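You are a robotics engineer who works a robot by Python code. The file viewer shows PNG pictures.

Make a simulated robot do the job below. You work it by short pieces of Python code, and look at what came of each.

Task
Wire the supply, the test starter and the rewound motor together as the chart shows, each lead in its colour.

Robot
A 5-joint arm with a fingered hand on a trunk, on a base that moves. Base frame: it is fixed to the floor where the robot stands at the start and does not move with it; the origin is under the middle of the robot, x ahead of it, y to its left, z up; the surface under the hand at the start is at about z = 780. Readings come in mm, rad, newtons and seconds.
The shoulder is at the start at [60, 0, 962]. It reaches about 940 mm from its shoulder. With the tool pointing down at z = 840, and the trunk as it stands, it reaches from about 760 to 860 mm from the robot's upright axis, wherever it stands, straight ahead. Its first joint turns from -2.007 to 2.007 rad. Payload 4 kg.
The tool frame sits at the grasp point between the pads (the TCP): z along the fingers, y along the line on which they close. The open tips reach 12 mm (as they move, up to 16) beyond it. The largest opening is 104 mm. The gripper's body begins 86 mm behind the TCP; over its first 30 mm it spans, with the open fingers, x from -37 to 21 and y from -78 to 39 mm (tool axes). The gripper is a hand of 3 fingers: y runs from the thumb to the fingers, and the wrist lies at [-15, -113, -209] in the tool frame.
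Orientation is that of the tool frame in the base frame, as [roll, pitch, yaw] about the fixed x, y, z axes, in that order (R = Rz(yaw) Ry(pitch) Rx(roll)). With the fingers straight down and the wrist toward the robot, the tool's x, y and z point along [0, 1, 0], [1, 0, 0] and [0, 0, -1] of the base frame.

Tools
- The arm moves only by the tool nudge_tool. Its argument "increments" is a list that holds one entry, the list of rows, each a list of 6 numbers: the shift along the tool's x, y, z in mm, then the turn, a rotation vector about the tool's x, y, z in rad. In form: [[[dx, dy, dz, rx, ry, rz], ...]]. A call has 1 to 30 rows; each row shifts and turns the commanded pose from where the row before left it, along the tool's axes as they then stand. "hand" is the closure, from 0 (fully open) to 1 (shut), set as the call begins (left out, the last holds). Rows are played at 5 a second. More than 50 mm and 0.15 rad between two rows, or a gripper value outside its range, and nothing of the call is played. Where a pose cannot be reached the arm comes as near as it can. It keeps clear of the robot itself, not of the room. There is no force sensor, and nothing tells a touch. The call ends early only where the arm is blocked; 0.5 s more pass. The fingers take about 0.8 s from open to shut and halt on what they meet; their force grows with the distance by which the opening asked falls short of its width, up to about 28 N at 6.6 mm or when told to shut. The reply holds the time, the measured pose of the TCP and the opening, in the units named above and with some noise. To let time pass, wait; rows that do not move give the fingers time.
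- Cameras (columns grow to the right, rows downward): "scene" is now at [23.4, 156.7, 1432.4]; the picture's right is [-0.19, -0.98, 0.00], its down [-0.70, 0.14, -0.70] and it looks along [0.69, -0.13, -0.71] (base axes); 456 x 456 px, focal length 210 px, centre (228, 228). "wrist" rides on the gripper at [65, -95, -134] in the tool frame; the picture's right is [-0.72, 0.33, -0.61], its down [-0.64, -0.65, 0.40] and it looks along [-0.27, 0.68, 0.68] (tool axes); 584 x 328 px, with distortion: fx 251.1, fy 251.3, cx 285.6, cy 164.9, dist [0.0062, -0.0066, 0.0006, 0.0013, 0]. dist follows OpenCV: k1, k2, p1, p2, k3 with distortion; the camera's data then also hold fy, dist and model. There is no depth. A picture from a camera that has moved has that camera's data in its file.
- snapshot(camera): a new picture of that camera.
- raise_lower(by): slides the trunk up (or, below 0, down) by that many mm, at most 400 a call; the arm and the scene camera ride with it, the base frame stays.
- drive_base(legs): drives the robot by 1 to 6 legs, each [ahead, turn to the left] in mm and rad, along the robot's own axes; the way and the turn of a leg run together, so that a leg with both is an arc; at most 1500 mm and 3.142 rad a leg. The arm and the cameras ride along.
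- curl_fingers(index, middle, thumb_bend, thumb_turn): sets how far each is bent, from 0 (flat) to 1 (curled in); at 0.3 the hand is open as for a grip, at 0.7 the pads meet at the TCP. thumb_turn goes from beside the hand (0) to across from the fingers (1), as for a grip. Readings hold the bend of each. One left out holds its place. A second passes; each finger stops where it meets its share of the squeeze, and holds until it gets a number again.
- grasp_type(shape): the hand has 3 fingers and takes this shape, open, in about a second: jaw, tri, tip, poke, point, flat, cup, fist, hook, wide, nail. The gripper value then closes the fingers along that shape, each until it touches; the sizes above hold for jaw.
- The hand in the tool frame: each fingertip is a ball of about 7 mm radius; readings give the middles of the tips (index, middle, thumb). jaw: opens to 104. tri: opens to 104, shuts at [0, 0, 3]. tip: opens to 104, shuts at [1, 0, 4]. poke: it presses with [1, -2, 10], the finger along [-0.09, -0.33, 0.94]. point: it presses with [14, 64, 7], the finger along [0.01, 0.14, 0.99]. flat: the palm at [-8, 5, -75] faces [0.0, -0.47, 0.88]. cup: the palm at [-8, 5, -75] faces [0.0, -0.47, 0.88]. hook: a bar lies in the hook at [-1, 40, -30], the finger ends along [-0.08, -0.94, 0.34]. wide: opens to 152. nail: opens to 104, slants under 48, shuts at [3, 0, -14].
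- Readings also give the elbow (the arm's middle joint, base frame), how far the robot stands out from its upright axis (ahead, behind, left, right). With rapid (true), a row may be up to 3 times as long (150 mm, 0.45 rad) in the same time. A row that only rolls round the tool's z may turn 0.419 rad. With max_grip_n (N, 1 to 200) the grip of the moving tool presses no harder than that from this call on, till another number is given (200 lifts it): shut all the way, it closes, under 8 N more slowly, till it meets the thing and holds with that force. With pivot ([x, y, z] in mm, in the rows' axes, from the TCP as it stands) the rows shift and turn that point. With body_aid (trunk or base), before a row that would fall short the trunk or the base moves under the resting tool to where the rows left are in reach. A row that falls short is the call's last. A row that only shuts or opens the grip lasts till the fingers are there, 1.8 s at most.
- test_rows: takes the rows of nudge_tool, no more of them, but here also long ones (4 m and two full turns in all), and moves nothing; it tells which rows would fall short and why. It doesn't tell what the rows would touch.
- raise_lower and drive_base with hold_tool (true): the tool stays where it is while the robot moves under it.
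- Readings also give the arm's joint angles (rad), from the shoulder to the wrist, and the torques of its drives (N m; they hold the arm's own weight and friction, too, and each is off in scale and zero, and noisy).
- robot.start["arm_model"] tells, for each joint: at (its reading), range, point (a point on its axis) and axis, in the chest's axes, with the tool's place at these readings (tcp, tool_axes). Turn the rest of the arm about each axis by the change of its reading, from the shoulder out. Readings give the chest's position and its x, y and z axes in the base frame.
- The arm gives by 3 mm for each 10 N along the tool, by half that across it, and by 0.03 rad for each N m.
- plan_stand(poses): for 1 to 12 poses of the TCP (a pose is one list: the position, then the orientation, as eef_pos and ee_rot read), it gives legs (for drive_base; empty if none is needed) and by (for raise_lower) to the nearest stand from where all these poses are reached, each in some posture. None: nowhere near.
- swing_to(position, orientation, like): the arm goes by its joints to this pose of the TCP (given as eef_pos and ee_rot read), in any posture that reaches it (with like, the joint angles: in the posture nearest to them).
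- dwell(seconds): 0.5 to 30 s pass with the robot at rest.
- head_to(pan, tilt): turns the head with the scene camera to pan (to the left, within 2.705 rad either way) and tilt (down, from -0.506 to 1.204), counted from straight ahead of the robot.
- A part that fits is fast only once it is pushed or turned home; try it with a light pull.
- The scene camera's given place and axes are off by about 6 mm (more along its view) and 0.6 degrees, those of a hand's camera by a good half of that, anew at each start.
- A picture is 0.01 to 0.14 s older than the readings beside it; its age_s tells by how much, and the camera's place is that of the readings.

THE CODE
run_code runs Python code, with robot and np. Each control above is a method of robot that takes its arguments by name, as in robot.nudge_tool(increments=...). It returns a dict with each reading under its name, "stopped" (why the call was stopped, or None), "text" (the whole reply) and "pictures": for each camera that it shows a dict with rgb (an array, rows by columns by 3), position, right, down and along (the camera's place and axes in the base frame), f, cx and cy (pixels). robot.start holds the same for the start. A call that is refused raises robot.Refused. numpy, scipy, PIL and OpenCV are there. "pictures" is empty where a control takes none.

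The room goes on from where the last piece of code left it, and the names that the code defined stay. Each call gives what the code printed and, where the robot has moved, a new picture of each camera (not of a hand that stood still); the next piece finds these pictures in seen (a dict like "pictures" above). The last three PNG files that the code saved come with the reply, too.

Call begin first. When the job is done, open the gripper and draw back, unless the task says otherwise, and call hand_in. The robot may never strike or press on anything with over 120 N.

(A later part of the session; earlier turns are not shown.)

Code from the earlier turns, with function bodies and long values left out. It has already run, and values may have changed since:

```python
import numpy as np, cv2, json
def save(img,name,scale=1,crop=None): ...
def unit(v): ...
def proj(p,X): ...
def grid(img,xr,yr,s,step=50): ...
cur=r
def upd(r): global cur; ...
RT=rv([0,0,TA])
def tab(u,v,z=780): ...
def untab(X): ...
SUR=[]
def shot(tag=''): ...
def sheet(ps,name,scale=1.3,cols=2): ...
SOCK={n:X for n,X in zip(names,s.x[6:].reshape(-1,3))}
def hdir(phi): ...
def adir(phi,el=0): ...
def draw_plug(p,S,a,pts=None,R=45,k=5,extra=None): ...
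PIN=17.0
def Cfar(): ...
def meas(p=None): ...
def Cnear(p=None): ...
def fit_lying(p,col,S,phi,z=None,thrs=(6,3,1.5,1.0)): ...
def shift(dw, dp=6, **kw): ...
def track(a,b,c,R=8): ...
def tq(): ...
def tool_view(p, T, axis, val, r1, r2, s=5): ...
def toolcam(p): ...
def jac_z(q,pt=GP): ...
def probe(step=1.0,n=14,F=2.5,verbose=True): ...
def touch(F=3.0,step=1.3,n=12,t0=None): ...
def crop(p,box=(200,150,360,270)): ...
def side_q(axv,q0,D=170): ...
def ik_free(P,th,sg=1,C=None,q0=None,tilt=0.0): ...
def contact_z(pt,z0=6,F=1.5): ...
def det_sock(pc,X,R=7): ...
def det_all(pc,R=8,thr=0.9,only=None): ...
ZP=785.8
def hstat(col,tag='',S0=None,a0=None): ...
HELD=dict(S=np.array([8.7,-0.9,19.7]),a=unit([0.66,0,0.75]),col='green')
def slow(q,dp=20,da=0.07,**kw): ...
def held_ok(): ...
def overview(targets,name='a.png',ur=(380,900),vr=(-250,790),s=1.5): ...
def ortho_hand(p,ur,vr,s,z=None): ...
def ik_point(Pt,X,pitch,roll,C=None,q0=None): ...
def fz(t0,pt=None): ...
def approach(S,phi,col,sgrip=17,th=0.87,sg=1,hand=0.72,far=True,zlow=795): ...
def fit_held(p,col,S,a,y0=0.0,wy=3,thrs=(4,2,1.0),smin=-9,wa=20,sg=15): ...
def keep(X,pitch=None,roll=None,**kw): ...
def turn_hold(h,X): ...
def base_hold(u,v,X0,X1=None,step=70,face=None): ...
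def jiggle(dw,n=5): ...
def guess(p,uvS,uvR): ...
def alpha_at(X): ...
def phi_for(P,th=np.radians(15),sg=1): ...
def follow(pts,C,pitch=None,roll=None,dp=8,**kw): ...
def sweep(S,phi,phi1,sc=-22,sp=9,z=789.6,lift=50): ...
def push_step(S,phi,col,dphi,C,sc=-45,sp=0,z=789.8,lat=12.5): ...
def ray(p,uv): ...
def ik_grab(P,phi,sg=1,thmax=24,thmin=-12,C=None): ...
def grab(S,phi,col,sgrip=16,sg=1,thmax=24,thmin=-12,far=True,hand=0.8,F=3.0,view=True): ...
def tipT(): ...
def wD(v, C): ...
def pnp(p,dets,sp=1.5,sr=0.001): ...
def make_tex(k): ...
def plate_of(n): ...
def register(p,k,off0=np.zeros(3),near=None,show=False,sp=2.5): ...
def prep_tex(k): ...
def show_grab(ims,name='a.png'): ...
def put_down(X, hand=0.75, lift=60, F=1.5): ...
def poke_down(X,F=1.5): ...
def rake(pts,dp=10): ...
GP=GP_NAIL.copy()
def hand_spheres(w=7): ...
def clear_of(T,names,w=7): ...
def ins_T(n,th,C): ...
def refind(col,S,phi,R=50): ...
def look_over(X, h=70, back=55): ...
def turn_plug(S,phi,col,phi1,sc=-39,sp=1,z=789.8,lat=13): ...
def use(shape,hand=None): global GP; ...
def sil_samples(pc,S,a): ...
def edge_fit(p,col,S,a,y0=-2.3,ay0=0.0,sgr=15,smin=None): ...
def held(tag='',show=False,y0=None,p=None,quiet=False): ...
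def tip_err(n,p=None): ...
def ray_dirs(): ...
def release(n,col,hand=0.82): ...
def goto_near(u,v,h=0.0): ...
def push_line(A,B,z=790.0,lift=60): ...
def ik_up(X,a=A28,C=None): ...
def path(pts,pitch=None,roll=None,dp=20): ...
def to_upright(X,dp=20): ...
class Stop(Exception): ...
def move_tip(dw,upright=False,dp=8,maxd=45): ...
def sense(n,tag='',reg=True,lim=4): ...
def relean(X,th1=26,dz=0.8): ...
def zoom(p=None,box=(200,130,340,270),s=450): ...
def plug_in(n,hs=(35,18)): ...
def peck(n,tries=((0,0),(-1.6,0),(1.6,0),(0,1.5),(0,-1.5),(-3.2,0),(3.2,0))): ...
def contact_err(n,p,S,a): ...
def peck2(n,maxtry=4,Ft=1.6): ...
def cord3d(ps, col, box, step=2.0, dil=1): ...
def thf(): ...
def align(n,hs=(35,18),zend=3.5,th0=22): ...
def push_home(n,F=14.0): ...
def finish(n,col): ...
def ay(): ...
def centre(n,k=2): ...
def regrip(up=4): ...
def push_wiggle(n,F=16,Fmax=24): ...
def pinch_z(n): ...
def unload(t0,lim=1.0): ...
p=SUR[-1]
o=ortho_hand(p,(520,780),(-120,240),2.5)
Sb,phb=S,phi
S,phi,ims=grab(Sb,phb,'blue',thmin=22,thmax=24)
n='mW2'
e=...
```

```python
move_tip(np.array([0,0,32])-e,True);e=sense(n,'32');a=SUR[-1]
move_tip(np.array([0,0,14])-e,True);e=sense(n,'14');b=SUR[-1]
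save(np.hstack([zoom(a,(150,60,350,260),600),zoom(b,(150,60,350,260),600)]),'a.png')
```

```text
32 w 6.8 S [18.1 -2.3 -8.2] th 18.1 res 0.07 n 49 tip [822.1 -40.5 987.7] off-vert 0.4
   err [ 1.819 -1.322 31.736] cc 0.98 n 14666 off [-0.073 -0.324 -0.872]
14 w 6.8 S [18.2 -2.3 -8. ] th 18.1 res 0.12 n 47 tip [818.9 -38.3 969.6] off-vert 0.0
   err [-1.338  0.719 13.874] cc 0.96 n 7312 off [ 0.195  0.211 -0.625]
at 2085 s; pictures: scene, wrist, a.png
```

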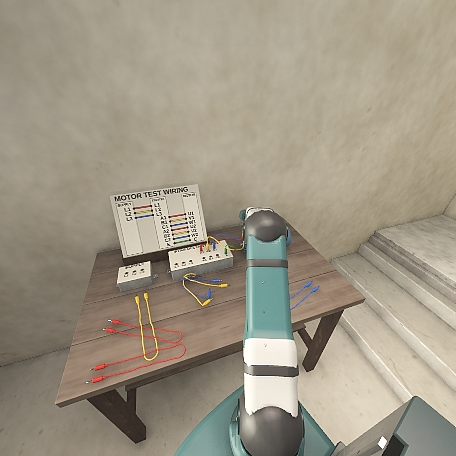

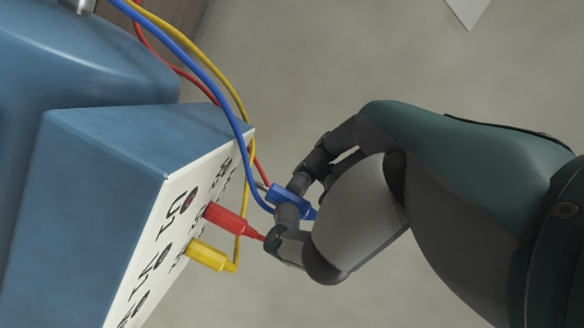

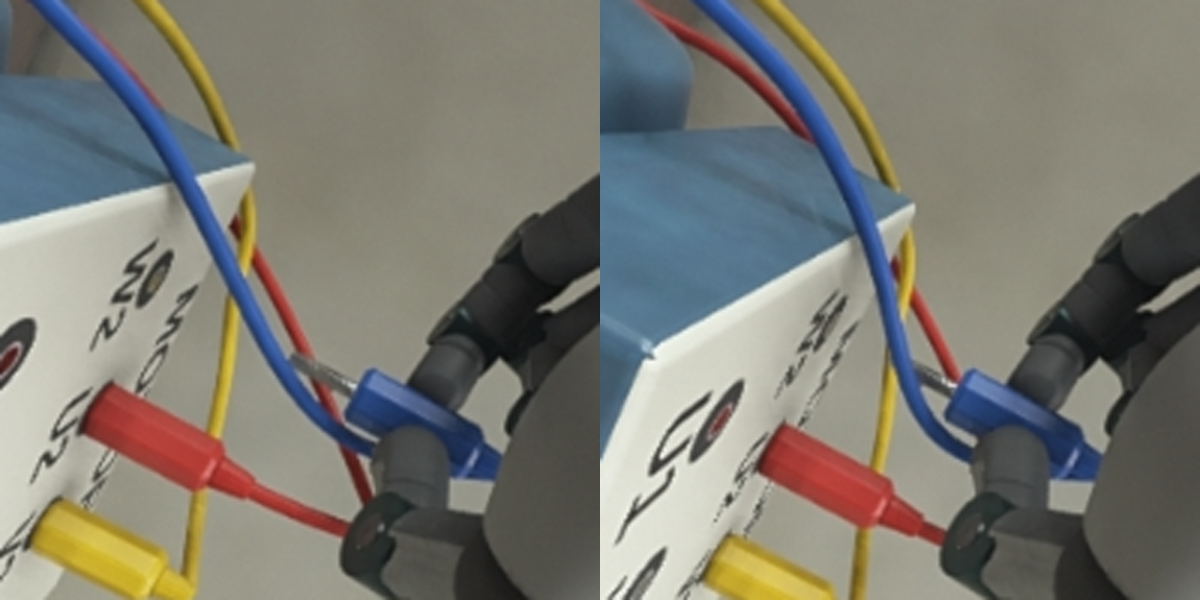

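```python
move_tip(np.array([0,0,3.5])+ray_dirs()[0]*1.5-e)
st,ims=peck2(n,maxtry=1);save(np.hstack(ims),'a.png');print(untab(tip_err(n)),ay())
```

```text
blk 3.2/-0.0 1.7/0.1 0.8/-0.1 -1.1/-0.0 -1.4/1.1 -1.1/1.8 | cerr [-11.4   5.4   0. ] cc 0.87 dS [ 0.3 -0.   0.7] 6.8
[ 7.28  -1.395  4.645] 0.09102285962421496
at 2091 s; pictures: scene, wrist, a.png
```

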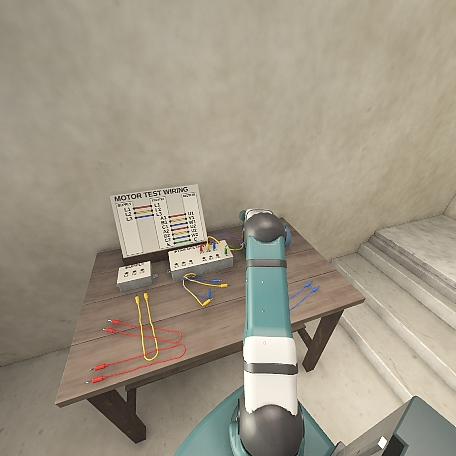

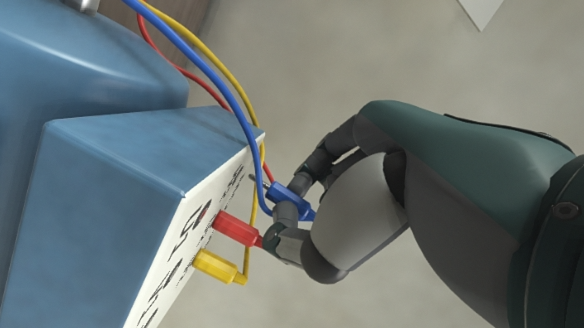

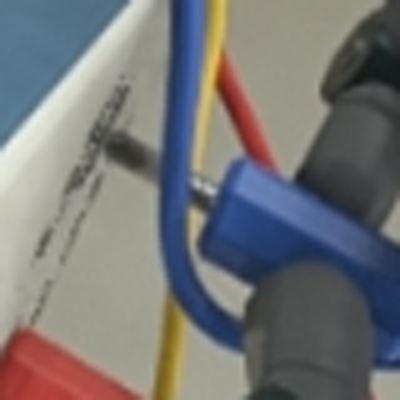

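```python
pk=[p for p in SUR if p['tag']=='pk'][-1]
g=register(pk,'mo',near=SOCK[n],off0=HELD['off']);d,l=ray_dirs()
e=(g['T']@np.r_[tipT(),1])[:3]-SOCK[n];print(g['cc'],untab(g['off']),'ray %.1f lat %.1f z %.1f'%(e@d,e@l,e[2]))
def ring(pc,n,box=(232,160,272,195),k=16):
    im=cv2.resize(crop(pc,box),None,fx=k,fy=k,interpolation=cv2.INTER_CUBIC)
    for r_,c in [(6.5,(0,255,0)),(2,(255,0,255))]:
        t=np.linspace(0,2*np.pi,40);uv=proj(pc,SOCK[n]+np.c_[np.cos(t)*r_,np.sin(t)*r_,0*t]);cv2.polylines(im,[np.round((uv-box[:2]+0.5)*k).astype(np.int32)],True,c,1)
    uv=proj(toolcam(pc),tipT())[0];cv2.circle(im,tuple(np.round((uv-box[:2]+0.5)*k).astype(int)),3,(255,0,0),-1)
    return im
save(ring(g['pc'],n),'a.png')
move_tip(np.array([0,0,7.0]));e=sense(n,'hi');print('ray %.1f lat %.1f z %.1f'%(e@d,e@l,e[2]),cur['fingertips']);save(HELD['im'],'b.png')
```

```text
0.869417891931794 [-1.601  0.826  0.58 ] ray 1.2 lat 0.7 z -0.5
hi w 6.9 S [18.1 -2.3 -8.9] th 17.9 res 0.16 n 49 tip [826.8 -41.6 967.9] off-vert 0.2
   err [ 6.837 -1.561 11.604] cc 0.96 n 8044 off [ 0.245  0.86  -0.812]
ray 6.9 lat 1.3 z 11.6 [[4.3, 8.7, -14.5], [-9.1, -1.7, -57.9], [4.2, -12.4, -14.6]]
at 2092 s; pictures: scene, wrist, a.png, b.png
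```

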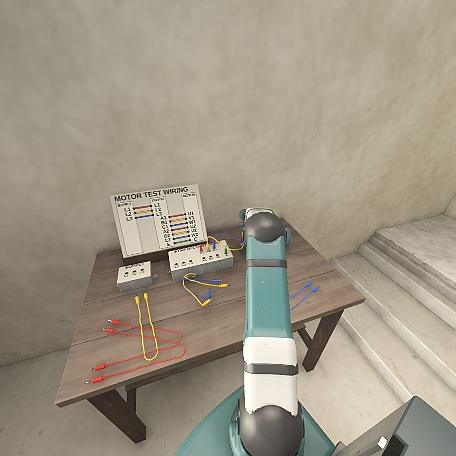

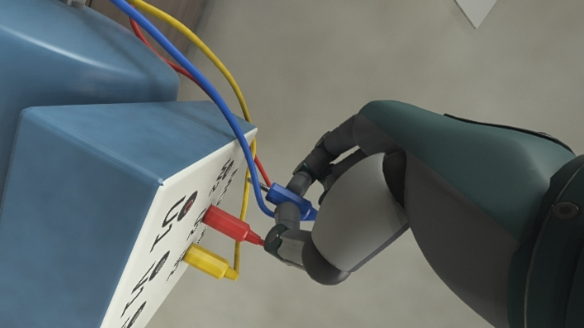

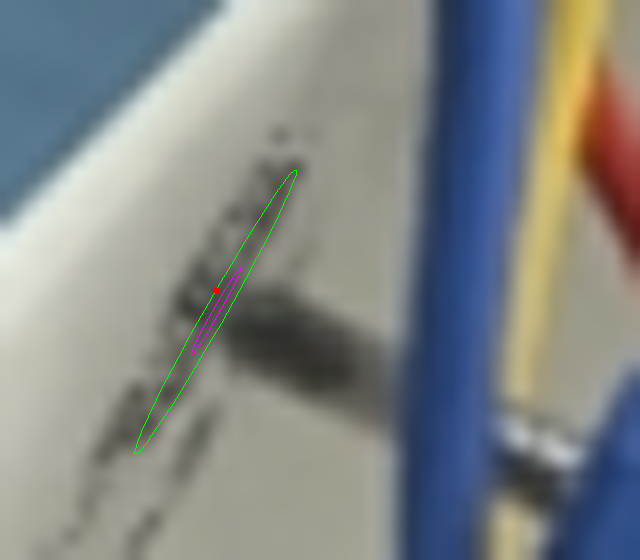

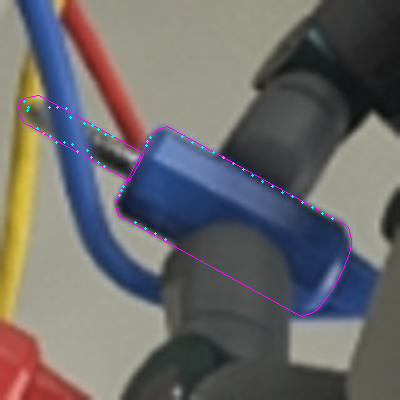

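```python
def goto_err(n,r_,l_=0.0,z=3.0,it=2):
    d,l=ray_dirs()
    for k in range(it):
        upd(robot.dwell(seconds=0.5));e=tip_err(n);c=d*r_+l*l_+[0,0,z]-e
        if np.linalg.norm(c[:2])<0.5 and abs(c[2])<1.5: break
        move_tip(c if k==0 else c*0.7)
def peck3(n,tries,Ft=1.7):
    ims=[];d,l=ray_dirs()
    for tr in tries:
        r_,l_=tr if isinstance(tr,tuple) else (tr,0.0)
        goto_err(n,r_,l_);upd(robot.dwell(seconds=0.5));t0=tq();HELD['t0']=t0;dz=0;log=[];state='none'
        for k in range(13):
            move_tip(np.array([0,0,-1.1]));dz+=1.1;f_=fz(t0,tipT());e=tip_err(n);z=e[2];log.append('%.1f/%.1f'%(z,f_))
            if z<-5.0 and f_<4.5: state='in';break
            if f_>Ft and z>-1.8 or f_>2.8 and z>-3 or f_>4.2: state='blk';break
        upd(robot.dwell(seconds=0.5));p=shot('pk');ims.append(zoom(p,(225,155,305,225),400))
        print(tr,state,' '.join(log),'| ray %.1f lat %.1f'%(e@d,e@l),cur['width'],'ay %.2f'%ay())
        if state!='blk' or not held_ok(): return state,ims
        move_tip(np.array([0,0,dz]))
    return 'blk',ims
st,ims=peck3(n,[-0.6,-2.3,3.2]);save(np.hstack(ims),'a.png')
```

```text
-0.6 blk 1.1/-0.2 0.3/-0.2 0.4/0.1 -2.3/0.9 -1.7/3.5 | ray -2.3 lat 0.7 6.0 ay -0.06
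-2.3 blk 0.7/-0.5 0.8/-0.3 -0.8/-0.3 -1.5/-0.3 -2.0/0.6 -2.1/1.1 -2.7/3.5 | ray -2.4 lat 0.2 5.3 ay -0.15
3.2 blk 1.5/-0.0 0.9/-0.0 -0.4/0.2 -2.3/0.2 -1.4/0.3 -1.7/1.4 -2.6/2.0 -4.7/1.2 -4.5/2.7 -4.8/5.8 | ray 2.3 lat 1.0 4.9 ay -0.29
at 2115 s; pictures: scene, wrist, a.png
```

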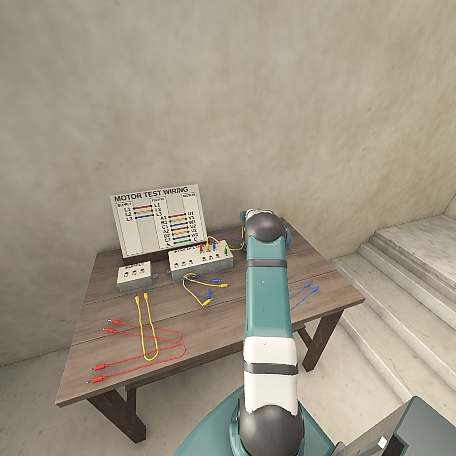

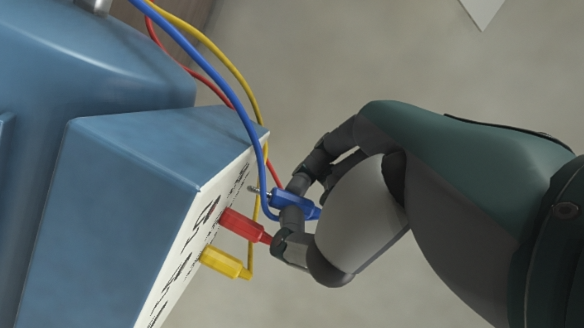

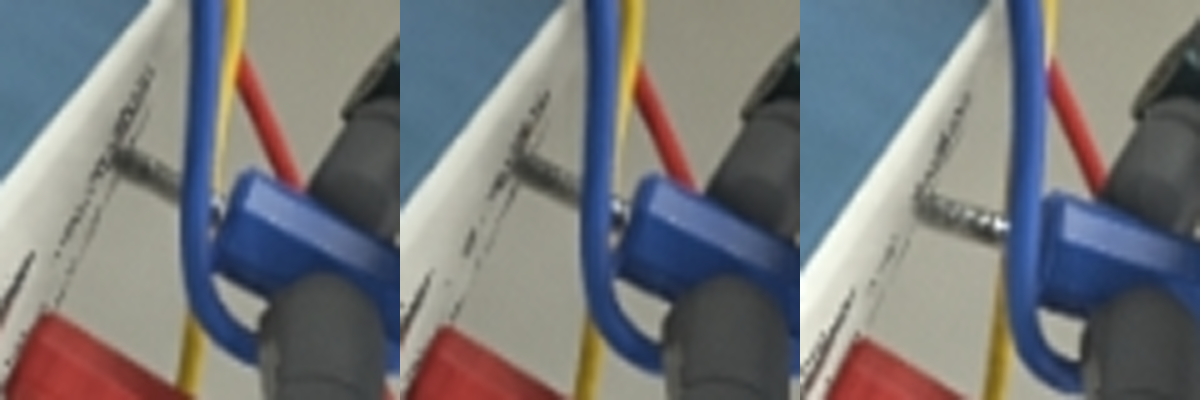

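```python
shift([0,0,22]);upd(robot.dwell(seconds=1));im=held('after');print(cur['fingertips'],ay())
save(np.hstack([im,zoom(SUR[-1],(225,145,345,265),400)]),'a.png')
```

```text
after w 5.1 S [15.7 -2.3 -6.5] th 25.0 res 0.16 n 46 tip [825.5 -46.5 982.6] off-vert 7.0
[[3.9, 9.3, -13.9], [-8.7, -2.7, -58.7], [1.2, -13.4, -14.2]] -0.11336115401952632
at 2117 s; pictures: scene, wrist, a.png
```

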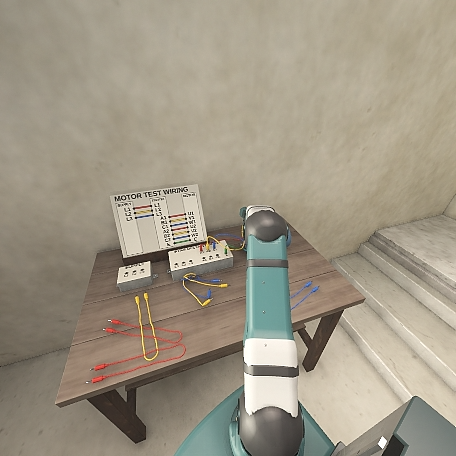

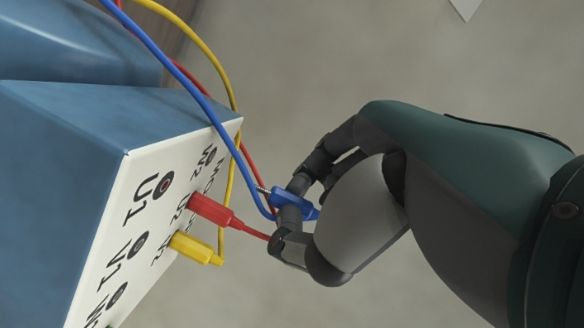

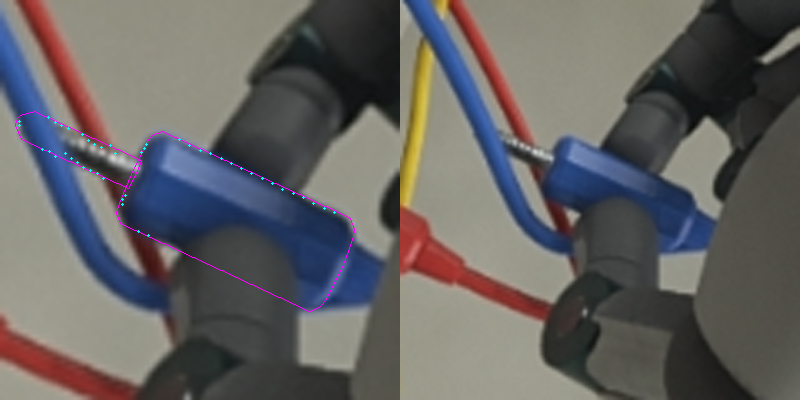

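```python
def peck4(n,r_,l_=0.0,Ft=0.9):
    d,l=ray_dirs();goto_err(n,r_,l_,z=2.5);upd(robot.dwell(seconds=0.5));t0=tq();upd(robot.dwell(seconds=0.5));t0=(t0+tq())/2;HELD['t0']=t0;dz=0;log=[];state='none';hit=0
    for k in range(20):
        move_tip(np.array([0,0,-0.7]));dz+=0.7;f_=fz(t0,tipT());e=tip_err(n);z=e[2];log.append('%.1f/%.1f'%(z,f_))
        if z<-4.8 and f_<4.5: state='in';break
        if f_>Ft and z>-2.2 or f_>2.2 and z>-3.2 or f_>4.2: state='blk';break
    upd(robot.dwell(seconds=0.5));p=shot('pk')
    ce,lam,cc,el,im,S1,a1=contact_err(n,p,HELD['S'],HELD['a'])
    g=register(p,plate_of(n),near=SOCK[n],off0=HELD['off'])
    print(state,' '.join(log),'| ray %.1f lat %.1f'%(e@d,e@l),'cerr ray %.1f lat %.1f el %.1f cc %.2f'%(ce@d,ce@l,el,cc),'dS',(S1+PIN*a1-tipT()).round(1),cur['width'],'ay %.2f'%ay())
    HELD['dz']=dz;uv=proj(toolcam(p),tipT())[0].astype(int)
    return state,np.hstack([ring(g['pc'],n,(uv[0]-16,uv[1]-16,uv[0]+24,uv[1]+16),14),zoom(p,(225,145,345,265),448)])
move_tip(np.array([0,0,-5.]),True)
e=sense(n,'a');move_tip(np.array([0,0,10])+ray_dirs()[0]*3.5-e,True)
e=sense(n,'b');print(ay())
st,im=peck4(n,3.5);save(im,'a.png')
```

```text
a w 5.1 S [15.3 -2.3 -6.4] th 26.3 res 0.15 n 47 tip [825.3 -46.3 978.1] off-vert 1.2
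   err [ 5.251 -7.157 22.666] cc 0.98 n 15290 off [-0.128  0.174 -0.455]
b w 5.1 S [15.7 -2.3 -6.4] th 25.7 res 0.07 n 48 tip [823.9 -41.7 966.1] off-vert 0.1
   err [ 2.997 -1.977  9.794] cc 0.97 n 10671 off [-0.575  0.36  -0.996]
-0.11290963453733509
blk 1.6/0.0 1.0/-0.2 0.1/-0.2 0.1/0.1 0.1/0.0 -0.8/-0.0 -1.9/0.4 -2.3/1.8 -3.3/2.4 -3.5/2.9 -3.6/3.7 -3.9/4.5 | ray 2.8 lat 0.7 cerr ray -7.1 lat 0.9 el 9.1 cc 0.93 dS [-1.2 -0.  -0.2] 4.7 ay -0.26
at 2129 s; pictures: scene, wrist, a.png
```

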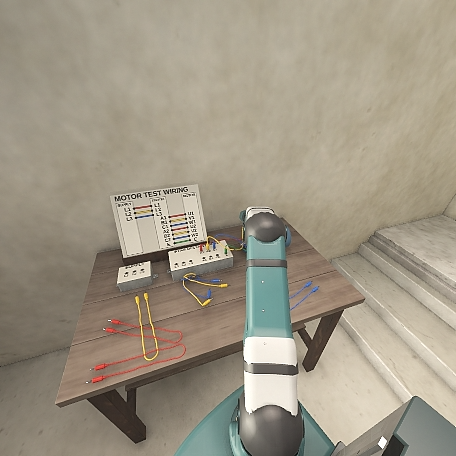

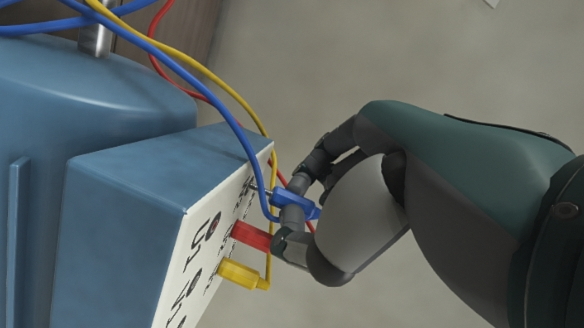

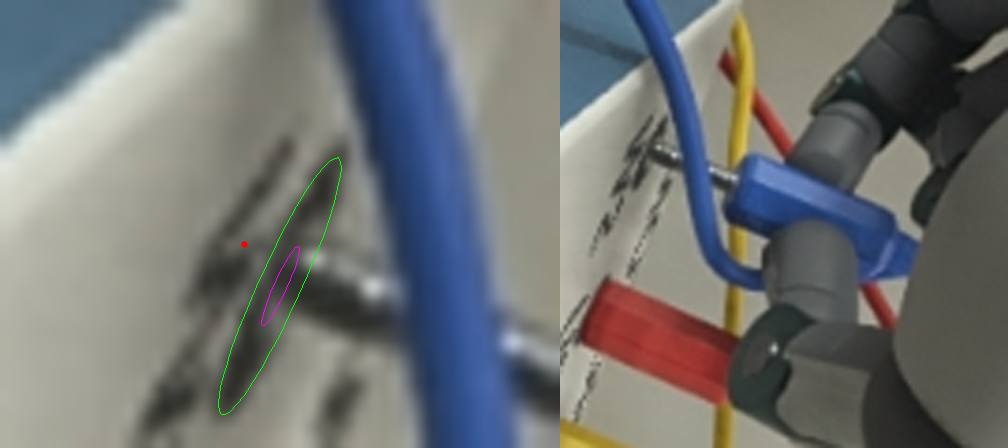

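```python
def peck4(n,r_,l_=0.0,Ft=0.9):
    d,l=ray_dirs();goto_err(n,r_,l_,z=2.5);upd(robot.dwell(seconds=0.5));t0=tq();upd(robot.dwell(seconds=0.5));t0=(t0+tq())/2;HELD['t0']=t0;dz=0;log=[];state='none';zp=3
    for k in range(20):
        move_tip(np.array([0,0,-0.7]));dz+=0.7;f_=fz(t0,tipT());e=tip_err(n);z=(e[2]+zp)/2;zp=e[2];log.append('%.1f/%.1f'%(e[2],f_))
        if z<-4.7 and f_<4.5: state='in';break
        if f_>Ft and z>-2.6 or f_>4.2: state='blk';break
    upd(robot.dwell(seconds=0.5));p=shot('pk')
    ce,lam,cc,el,im,S1,a1=contact_err(n,p,HELD['S'],HELD['a'])
    g=register(p,plate_of(n),near=SOCK[n],off0=HELD['off'])
    print(state,' '.join(log),'| ray %.1f lat %.1f'%(e@d,e@l),'cerr ray %.1f lat %.1f el %.1f cc %.2f'%(ce@d,ce@l,el,cc),'dS',(S1+PIN*a1-tipT()).round(1),cur['width'],'ay %.2f'%ay())
    HELD['dz']=dz;HELD['ce']=(ce@d,ce@l);uv=proj(toolcam(p),tipT())[0].astype(int)
    return state,np.hstack([ring(g['pc'],n,(uv[0]-16,uv[1]-16,uv[0]+24,uv[1]+16),14),zoom(p,(225,145,345,265),448)])
move_tip(np.array([0,0,HELD['dz']+4]));e=sense(n,'c');print(ay())
st,im=peck4(n,6.5);save(im,'a.png')
```

```text
c w 5.1 S [16.3 -2.3 -5.4] th 30.8 res 0.18 n 48 tip [825.4 -41.4 962.9] off-vert 4.6
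   err [ 5.087 -2.72   7.269] cc 0.96 n 9779 off [-0.164 -0.253 -0.83 ]
-0.35600574708753624
in 2.8/0.0 1.9/-0.4 0.0/-0.2 0.0/-0.1 -0.3/-0.2 -0.2/-0.1 -2.8/-0.1 -2.7/0.1 -3.4/0.9 -2.9/3.1 -3.7/2.6 -3.9/2.7 -5.4/2.7 -5.5/4.4 | ray 5.1 lat -0.3 cerr ray -12.6 lat 1.0 el 9.0 cc 0.92 dS [-1.2  0.1 -3.2] 4.5 ay -0.22
at 2141 s; pictures: scene, wrist, a.png
```

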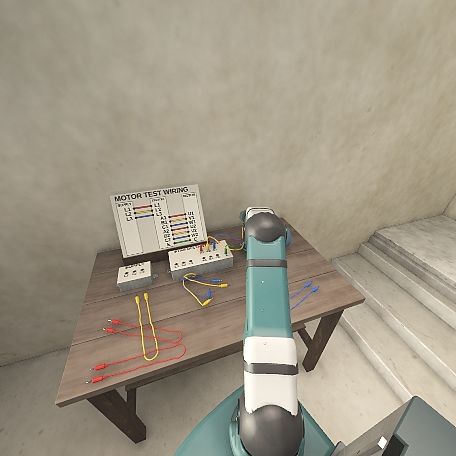

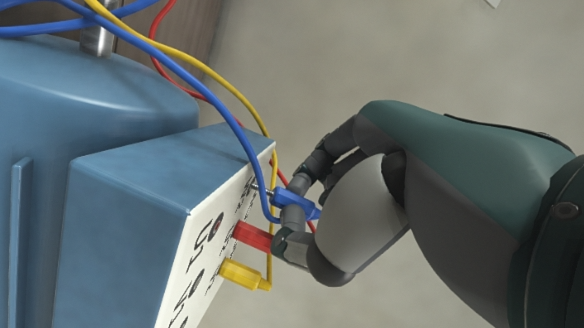

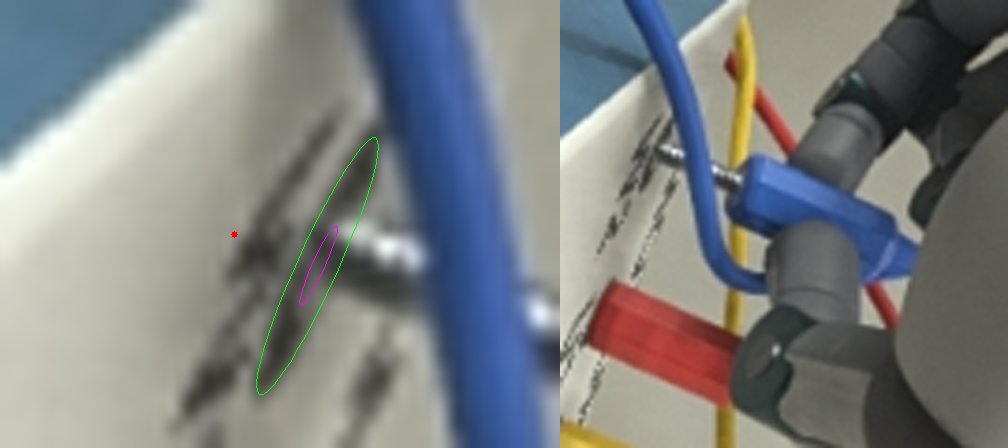

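```python
def pinch_reg(n):
    upd(robot.dwell(seconds=0.5));p=shot('pr');g=register(p,plate_of(n),near=SOCK[n],off0=HELD['off']);f=np.array(cur['fingertips']);mid=(f[0]+f[2])/2
    mid=0.5*mid+0.5*np.array([2.8,-2.0,-14.3])
    T=g['T'] if g is not None and g['cc']>0.85 and np.linalg.norm(g['off'])<3.5 else meas(p)
    return (T@np.r_[mid,1])[:3]-SOCK[n],p
t0=HELD['t0'];ims=[]
for k in range(4):
    e,p=pinch_reg(n);f_=fz(t0,GP);print(untab(e).round(1),round(f_,1),cur['width'],'ay %.2f'%ay());ims.append(zoom(p,(225,145,345,265),360))
    if k==3: break
    c=-np.r_[e[:2],0]*0.8;c=c*min(1,2.5/np.linalg.norm(c));shift(c+[0,0,-0.5 if f_>4 else -1.2])
save(np.hstack(ims),'a.png')
```

```text
[ 2.   1.5 28.5] 4.3 4.5 ay -0.22
[ 1.4  1.2 28.6] 4.9 4.5 ay -0.23
[ 0.5 -0.1 28.8] 6.4 4.5 ay -0.18
[-0.  -0.3 28.8] 6.5 4.5 ay -0.18
at 2144 s; pictures: scene, wrist, a.png
```

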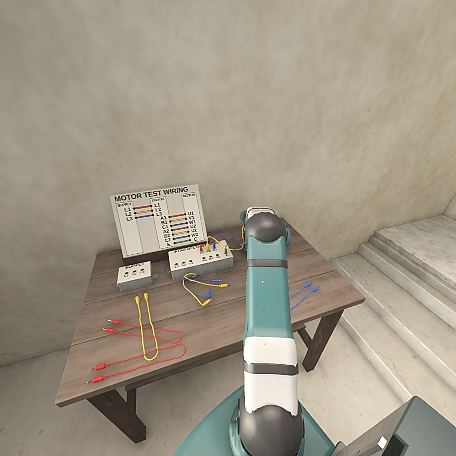

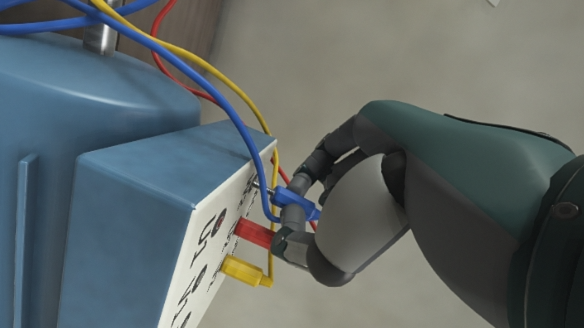

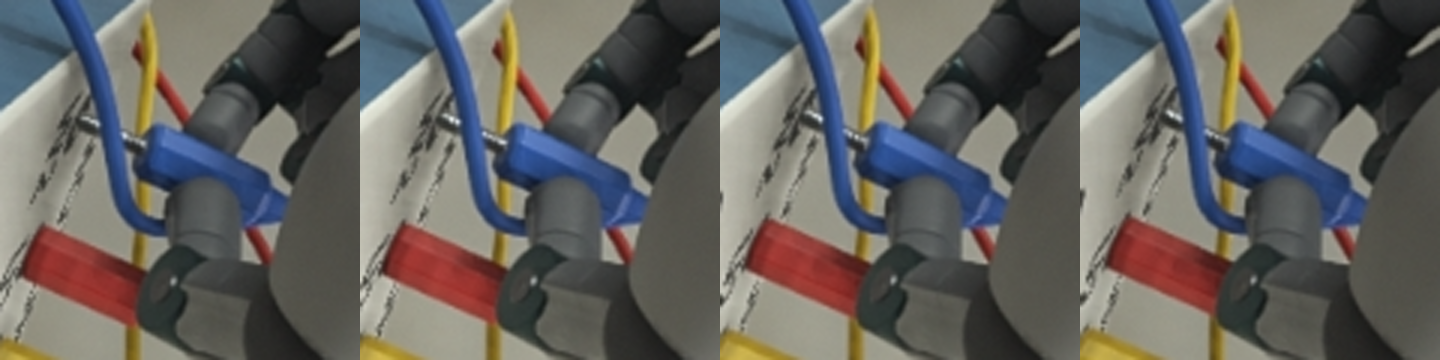

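```python
p=SUR[-1];g=register(p,'mo',near=SOCK[n],off0=HELD['off']);T=g['T'];d,l=ray_dirs()
a0=np.array([np.cos(0.35),0,np.sin(0.35)]);r_=edge_fit(p,'blue',np.array([15,-2.3,-8.]),a0);S1,a1=r_[:2]
for nm,X in [('tip',S1+17*a1),('S',S1),('rear',S1-29*a1)]:
    e=(T@np.r_[X,1])[:3]-SOCK[n];print(nm,'ray %.1f lat %.1f z %.1f'%(e@d,e@l,e[2]))
print(S1,np.degrees(np.arctan2(a1[2],a1[0])),untab(l),cur['fingertips'])
save(np.hstack([cv2.resize(r_[2],(600,600)),cv2.resize(draw_plug(g['pc'],SOCK[n]+[0,0,16],np.array([0,0,-1.]),k=5,R=40),(600,600))]),'a.png')
```

```text
tip ray -1.6 lat 0.6 z -2.3
S ray -0.9 lat -0.1 z 14.7
rear ray 0.3 lat -1.3 z 43.7
[15.081 -2.289 -8.884] 22.798480640795677 [0.442 0.897 0.   ] [[2.5, 8.8, -12.6], [-9.5, -2.1, -60.1], [0.2, -11.6, -16.0]]
at 2144 s; pictures: a.png
```

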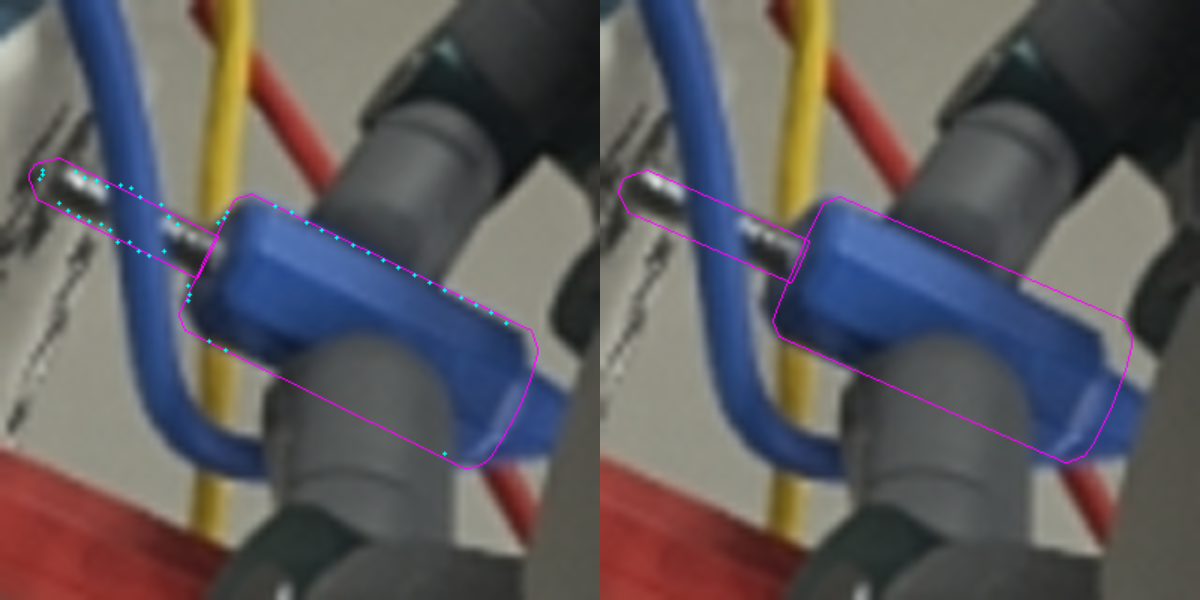

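```python
shift([0,0,16]);upd(robot.dwell(seconds=0.8));im=held('after');print(cur['fingertips'],ay())
# free-yaw fits from several starts
p=SUR[-1]
for y_ in (0,-0.1,-0.2,-0.3):
    r_=edge_fit(p,'blue',HELD['S'],HELD['a'],ay0=y_);print(y_,r_[0],r_[1],np.degrees(np.arctan2(r_[1][2],r_[1][0])).round(1),r_[3:],(r_[0]+17*r_[1]).round(1))
save(np.hstack([cv2.resize(im,(600,600)),zoom(p,(235,160,315,240),600)]),'a.png')
```

```text
after w 4.8 S [16.4 -2.3 -8.1] th 18.9 res 0.13 n 49 tip [819.2 -38.  965.6] off-vert 7.5
[[3.1, 8.3, -12.9], [-9.5, -2.1, -60.1], [1.4, -12.1, -14.9]] -0.11060262398040382
0 [16.418 -2.298 -8.183] [0.947 0.    0.322] 18.8 (0.14480705992661838, 49) [32.5 -2.3 -2.7]
-0.1 [ 16.535  -3.794 -10.155] [ 0.975 -0.1    0.199] 11.6 (0.18321801500078166, 46) [33.1 -5.5 -6.8]
-0.2 [ 16.465  -5.278 -12.302] [ 0.979 -0.199  0.053] 3.1 (0.22723683104187103, 46) [ 33.1  -8.7 -11.4]
-0.3 [ 16.533  -6.732 -14.471] [ 0.951 -0.296 -0.094] -5.7 (0.25081836401114627, 48) [ 32.7 -11.8 -16.1]
at 2146 s; pictures: scene, wrist, a.png
```

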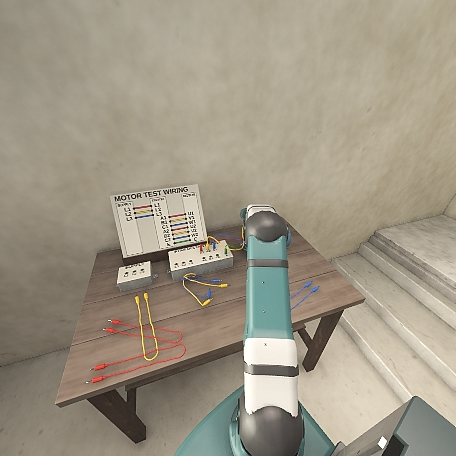

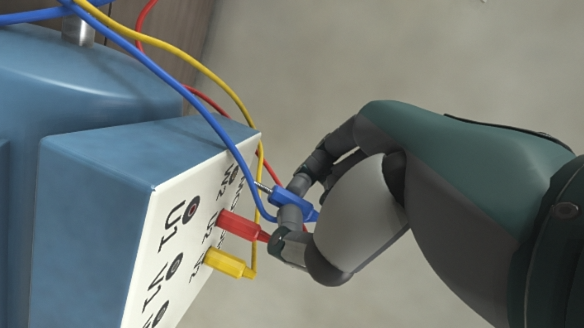

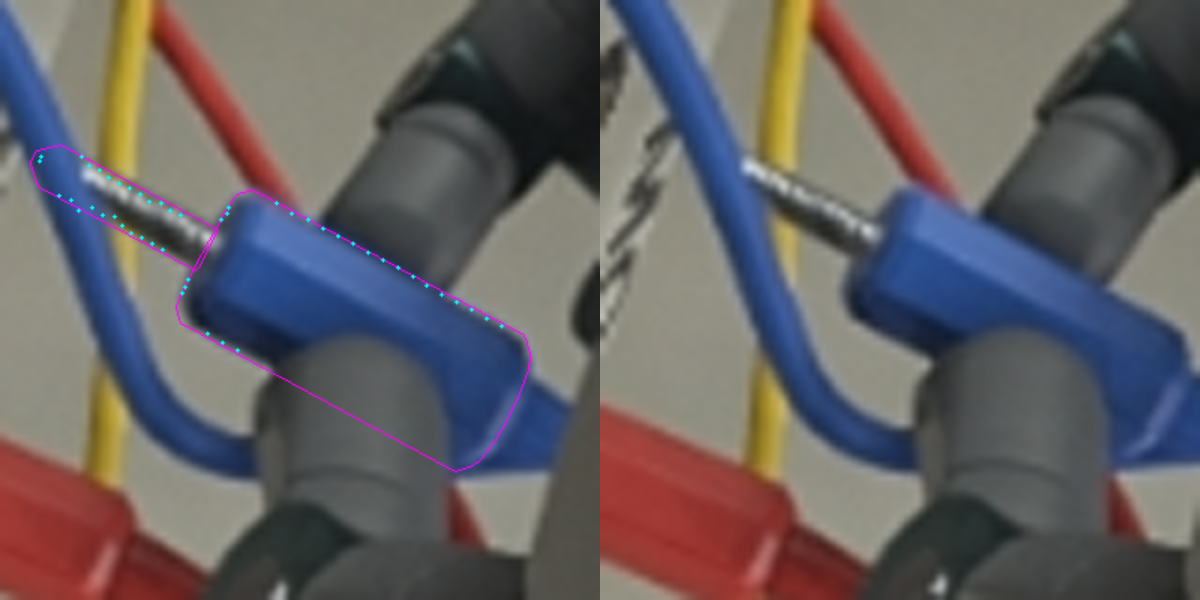

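```python
idx=[(i,p['tag'],round(p['r']['t'] if 't' in p['r'] else p['r'].get('time',0))) for i,p in enumerate(SUR) if i>190 and p['tag'] in ('18','low','b','c','32','14','hi','after','a','u2')]
print(idx)
```

```text
[(218, 'u2', 0), (221, '18', 0), (222, 'low', 0), (238, 'u2', 0), (241, '18', 0), (242, 'low', 0), (246, 'a', 0), (247, 'b', 0), (251, 'a', 0), (252, 'b', 0), (274, 'u2', 0), (277, '18', 0), (278, 'low', 0), (300, 'u2', 0), (303, '18', 0), (304, 'low', 0), (329, 'u2', 0), (331, '32', 0), (332, '14', 0), (334, 'hi', 0), (338, 'after', 0), (339, 'a', 0), (340, 'b', 0), (342, 'c', 0), (348, 'after', 0)]
at 2146 s; pictures: none, as the robot has not moved
```

```python
def strip(p,col,th,S=None,k=8):
    a0=np.array([np.cos(np.radians(th)),0,np.sin(np.radians(th))]);S=np.array([2.8,-2.3,-13.6])+15.3*a0 if S is None else S
    r_=edge_fit(p,col,S,a0);S1,a1=r_[:2];pc=toolcam(p);A=proj(pc,S1)[0];B=proj(pc,S1+17*a1)[0];u=unit(A-B);v=np.array([-u[1],u[0]])
    xs=np.arange(-34,54,1/k);ys=np.arange(-13,13,1/k);X,Y=np.meshgrid(xs,ys);Q=(A+X[...,None]*u+Y[...,None]*v).astype(np.float32)
    im=cv2.remap(p['rgb'],Q[...,0],Q[...,1],cv2.INTER_CUBIC);im=np.clip(im.astype(np.float32)*1.4,0,255).astype(np.uint8)
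    for s_ in (17,0,-29):
        x=int(((proj(pc,S1+s_*a1)[0]-A)@u+34)*k);cv2.line(im,(x,0),(x,18),(255,0,255),1);cv2.line(im,(x,im.shape[0]-18),(x,im.shape[0]),(255,0,255),1)
    return im,r_
L=[]
for i,col,th,nm in [(218,'yellow',25,'B2 0.5'),(274,'red',22,'mU2 1.3'),(303,'red',29,'A2 3'),(238,'yellow',27,'mV2 4.6'),(247,'yellow',33,'mV2 >5'),(252,'yellow',21,'mV2 7.3'),(329,'blue',18,'W2 fresh'),(348,'blue',19,'W2 now')]:
    im,r_=strip(SUR[i],col,th);cv2.putText(im,nm,(5,25),0,0.7,(0,0,0),2);L.append(im);f=np.array(SUR[i]['r']['fingertips']);print(nm,r_[0],r_[1],f[0],f[2])
save(np.vstack([np.hstack(L[i:i+2]) for i in range(0,8,2)]),'a.png')
```

```text
B2 0.5 [18.4   -2.302 -5.745] [ 0.906 -0.     0.423] [  4.4   8.8 -13.9] [  2.6 -13.6 -15.3]
mU2 1.3 [18.264 -2.293 -7.323] [0.926 0.    0.376] [  4.    9.8 -14.2] [  3.8 -13.3 -14.5]
A2 3 [16.1   -2.317 -5.37 ] [ 0.876 -0.001  0.483] [  3.3  10.1 -14. ] [  2.2 -12.3 -14.9]
mV2 4.6 [16.48  -2.313 -6.081] [ 0.891 -0.001  0.453] [  4.4   9.7 -13.6] [  3.3 -12.9 -15.1]
mV2 >5 [15.137 -2.311 -4.484] [ 0.838 -0.001  0.546] [  5.3   9.6 -13.1] [  2.6 -13.1 -14.9]
mV2 7.3 [16.189 -2.3   -6.698] [0.936 0.    0.352] [  2.8   9.1 -13.2] [  2.4 -12.8 -14.8]
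W2 fresh [18.163 -2.299 -8.32 ] [ 0.951 -0.     0.309] [  4.7   8.5 -13.8] [  4.4 -12.4 -15.2]
W2 now [16.403 -2.298 -8.16 ] [0.945 0.    0.326] [  3.1   8.3 -12.9] [  1.4 -12.1 -14.9]
at 2146 s; pictures: a.png
```

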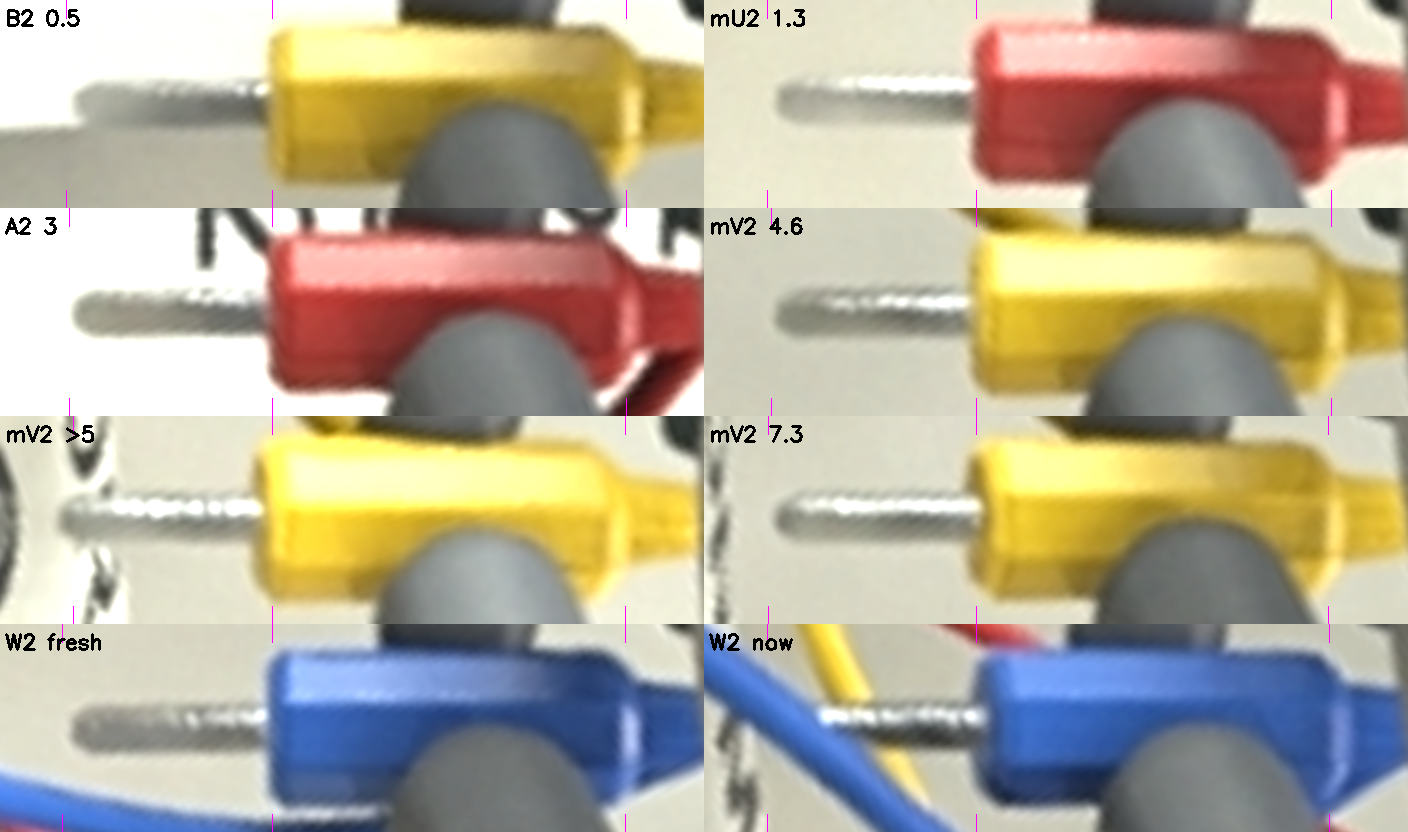

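```python
def peck4(n,r_,l_=0.0,Ft=0.9):
    d,l=ray_dirs();goto_err(n,r_,l_,z=2.5,it=3);upd(robot.dwell(seconds=0.5));t0=tq();upd(robot.dwell(seconds=0.5));t0=(t0+tq())/2;HELD['t0']=t0;dz=0;log=[];state='none';zp=3
    zb=-0.12*max(r_,0)
    for k in range(22):
        move_tip(np.array([0,0,-0.7]));dz+=0.7;f_=fz(t0,tipT());e=tip_err(n);z=(e[2]+zp)/2-zb;zp=e[2];log.append('%.1f/%.1f'%(e[2],f_))
        if z<-4.5 and f_<4.5: state='in';break
        if f_>Ft and z>-2.3 or f_>3.6: state='blk';break
    upd(robot.dwell(seconds=0.5));p=shot('pk')
    ce,lam,cc,el,im,S1,a1=contact_err(n,p,HELD['S'],HELD['a'])
    g=register(p,plate_of(n),near=SOCK[n],off0=HELD['off']);er=(g['T']@np.r_[S1,1])[:3]-SOCK[n]
    print(state,' '.join(log),'| ray %.1f lat %.1f'%(e@d,e@l),'cerr ray %.1f lat %.1f el %.1f cc %.2f'%(ce@d,ce@l,el,cc),'dS',(S1+PIN*a1-tipT()).round(1),cur['width'],'ay %.2f'%ay(),'shoulder h %.1f'%er[2])
    HELD['dz']=dz;HELD['ce']=(ce@d,ce@l);uv=proj(toolcam(p),tipT())[0].astype(int)
    return state,np.hstack([ring(g['pc'],n,(uv[0]-16,uv[1]-16,uv[0]+24,uv[1]+16),14),zoom(p,(225,145,345,265),448)])
move_tip(np.array([0,0,4.]),True)
e=sense(n,'a');move_tip(np.array([0,0,10])+ray_dirs()[0]*8-e,True)
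e=sense(n,'b');print(ay());s0,_=strip(SUR[-1],'blue',thf(),HELD['S'])
st,im=peck4(n,8.0);save(im,'a.png');save(s0,'b.png')
```

```text
a w 4.8 S [16.5 -2.3 -8.4] th 18.0 res 0.15 n 48 tip [819.6 -38.9 970.3] off-vert 0.8
   err [-0.802  0.537 14.536] cc 0.96 n 7364 off [ 0.298  0.516 -0.137]
b w 4.8 S [16.4 -2.3 -8.6] th 17.6 res 0.12 n 48 tip [827.6 -42.2 964.9] off-vert 0.8
   err [ 6.561 -3.129  9.484] cc 0.95 n 6635 off [-0.682  0.239 -0.288]
-0.10908102106389984
blk 0.9/-0.2 1.0/-0.1 -0.3/-0.3 -1.2/-0.2 -1.8/0.7 -2.0/1.7 | ray 7.8 lat 1.4 cerr ray -18.2 lat 1.1 el 3.3 cc 0.87 dS [-0.4  0.   0.4] 4.8 ay -0.11 shoulder h 15.6
at 2158 s; pictures: scene, wrist, a.png, b.png
```

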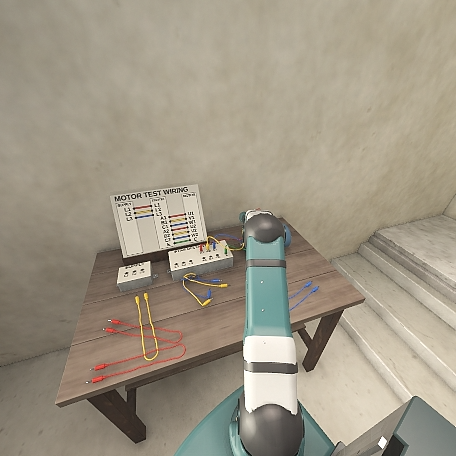

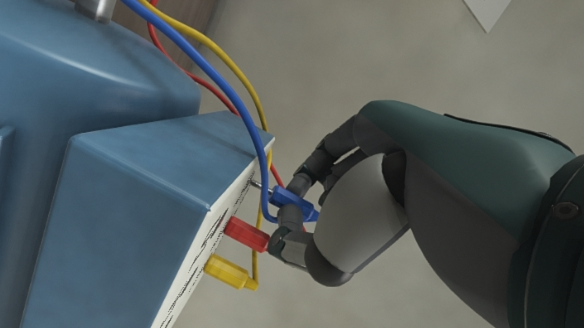

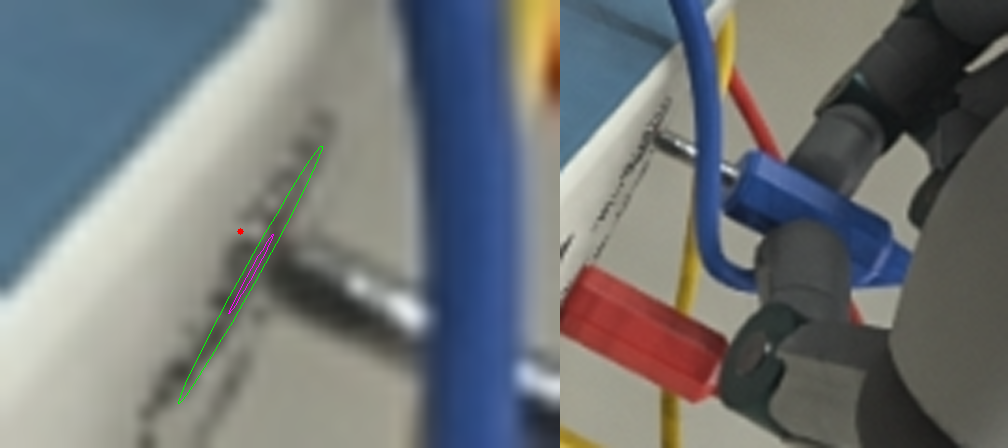

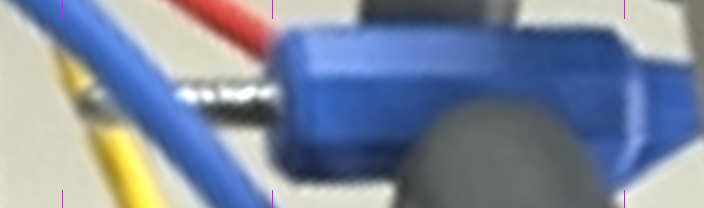

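```python
def peck5(n,tries,Ft=0.9):
    ims=[]
    for tr in tries:
        r_,l_=tr if isinstance(tr,tuple) else (tr,0.0)
        d,l=ray_dirs();tgt=d*r_+l*l_;goto_err(n,r_,l_,z=6,it=2);ef=np.zeros(3)
        for k in range(4):
            e=tip_err(n);c=(tgt-e)*0.5;c[2]=-1.0;move_tip(c)
        upd(robot.dwell(seconds=0.5));t0=tq();upd(robot.dwell(seconds=0.5));t0=(t0+tq())/2;HELD['t0']=t0;dz=4;log=[];state='none';e=tip_err(n);zp=e[2]
        zb=-0.08*max(r_,0)
        for k in range(22):
            c=(tgt-e)*(0.35 if e[2]>-0.3 else 0);c[2]=-0.7
            move_tip(c);dz+=0.7;f_=fz(t0,tipT());e=tip_err(n);z=(e[2]+zp)/2-zb;zp=e[2];log.append('%.1f/%.1f'%(e[2],f_))
            if z<-4.4 and f_<4.5: state='in';break
            if f_>Ft and z>-2.3 or f_>3.6: state='blk';break
        upd(robot.dwell(seconds=0.5));p=shot('pk');r1=edge_fit(p,HELD['col'],HELD['S'],HELD['a']);S1,a1=r1[:2];dS=S1+PIN*a1-tipT()
        g=register(p,plate_of(n),near=SOCK[n],off0=HELD['off']);T=g['T'] if g is not None else meas(p);er=(T@np.r_[S1+PIN*a1,1])[:3]-SOCK[n]
        print(tr,state,' '.join(log[-7:]),'| kin ray %.1f lat %.1f'%(e@d,e@l),'img ray %.1f lat %.1f z %.1f'%(er@d,er@l,er[2]),'dS',dS.round(1),cur['width'],'ay %.2f'%ay())
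        ims.append(zoom(p,(225,150,315,230),360));HELD['dz']=dz
        if state!='blk' or not held_ok(): return state,ims
        move_tip(np.array([0,0,dz+3]));upd(robot.dwell(seconds=0.5));t_old=tipT();e=sense(n,'re')
        if np.linalg.norm(tipT()-t_old)>1.5: print('grip changed');return 'changed',ims
    return 'blk',ims
move_tip(np.array([0,0,HELD['dz']+4]));e=sense(n,'c')
st,ims=peck5(n,[8.0,6.0,10.0,4.0]);save(np.hstack(ims),'a.png')
```

```text
c w 4.8 S [90.2 -2.3 20.5] th 12.9 res nan n 0 tip [829.  -44.3 881.8] off-vert 5.4
   fit jumped 79.23207148440177
Traceback (most recent call last):
  File "code183", line 24, in <module>
    move_tip(np.array([0,0,HELD['dz']+4]));e=sense(n,'c')
                                             ~~~~~^^^^^^^
  File "code104", line 18, in sense
    print('   fit jumped',np.linalg.norm(tipT()-t_old));HELD.update(S=S0,a=a0);raise Stop('fit jump')
                                                                               ^^^^^^^^^^^^^^^^^^^^^^
Stop: fit jump
at 2159 s; pictures: scene, wrist
```

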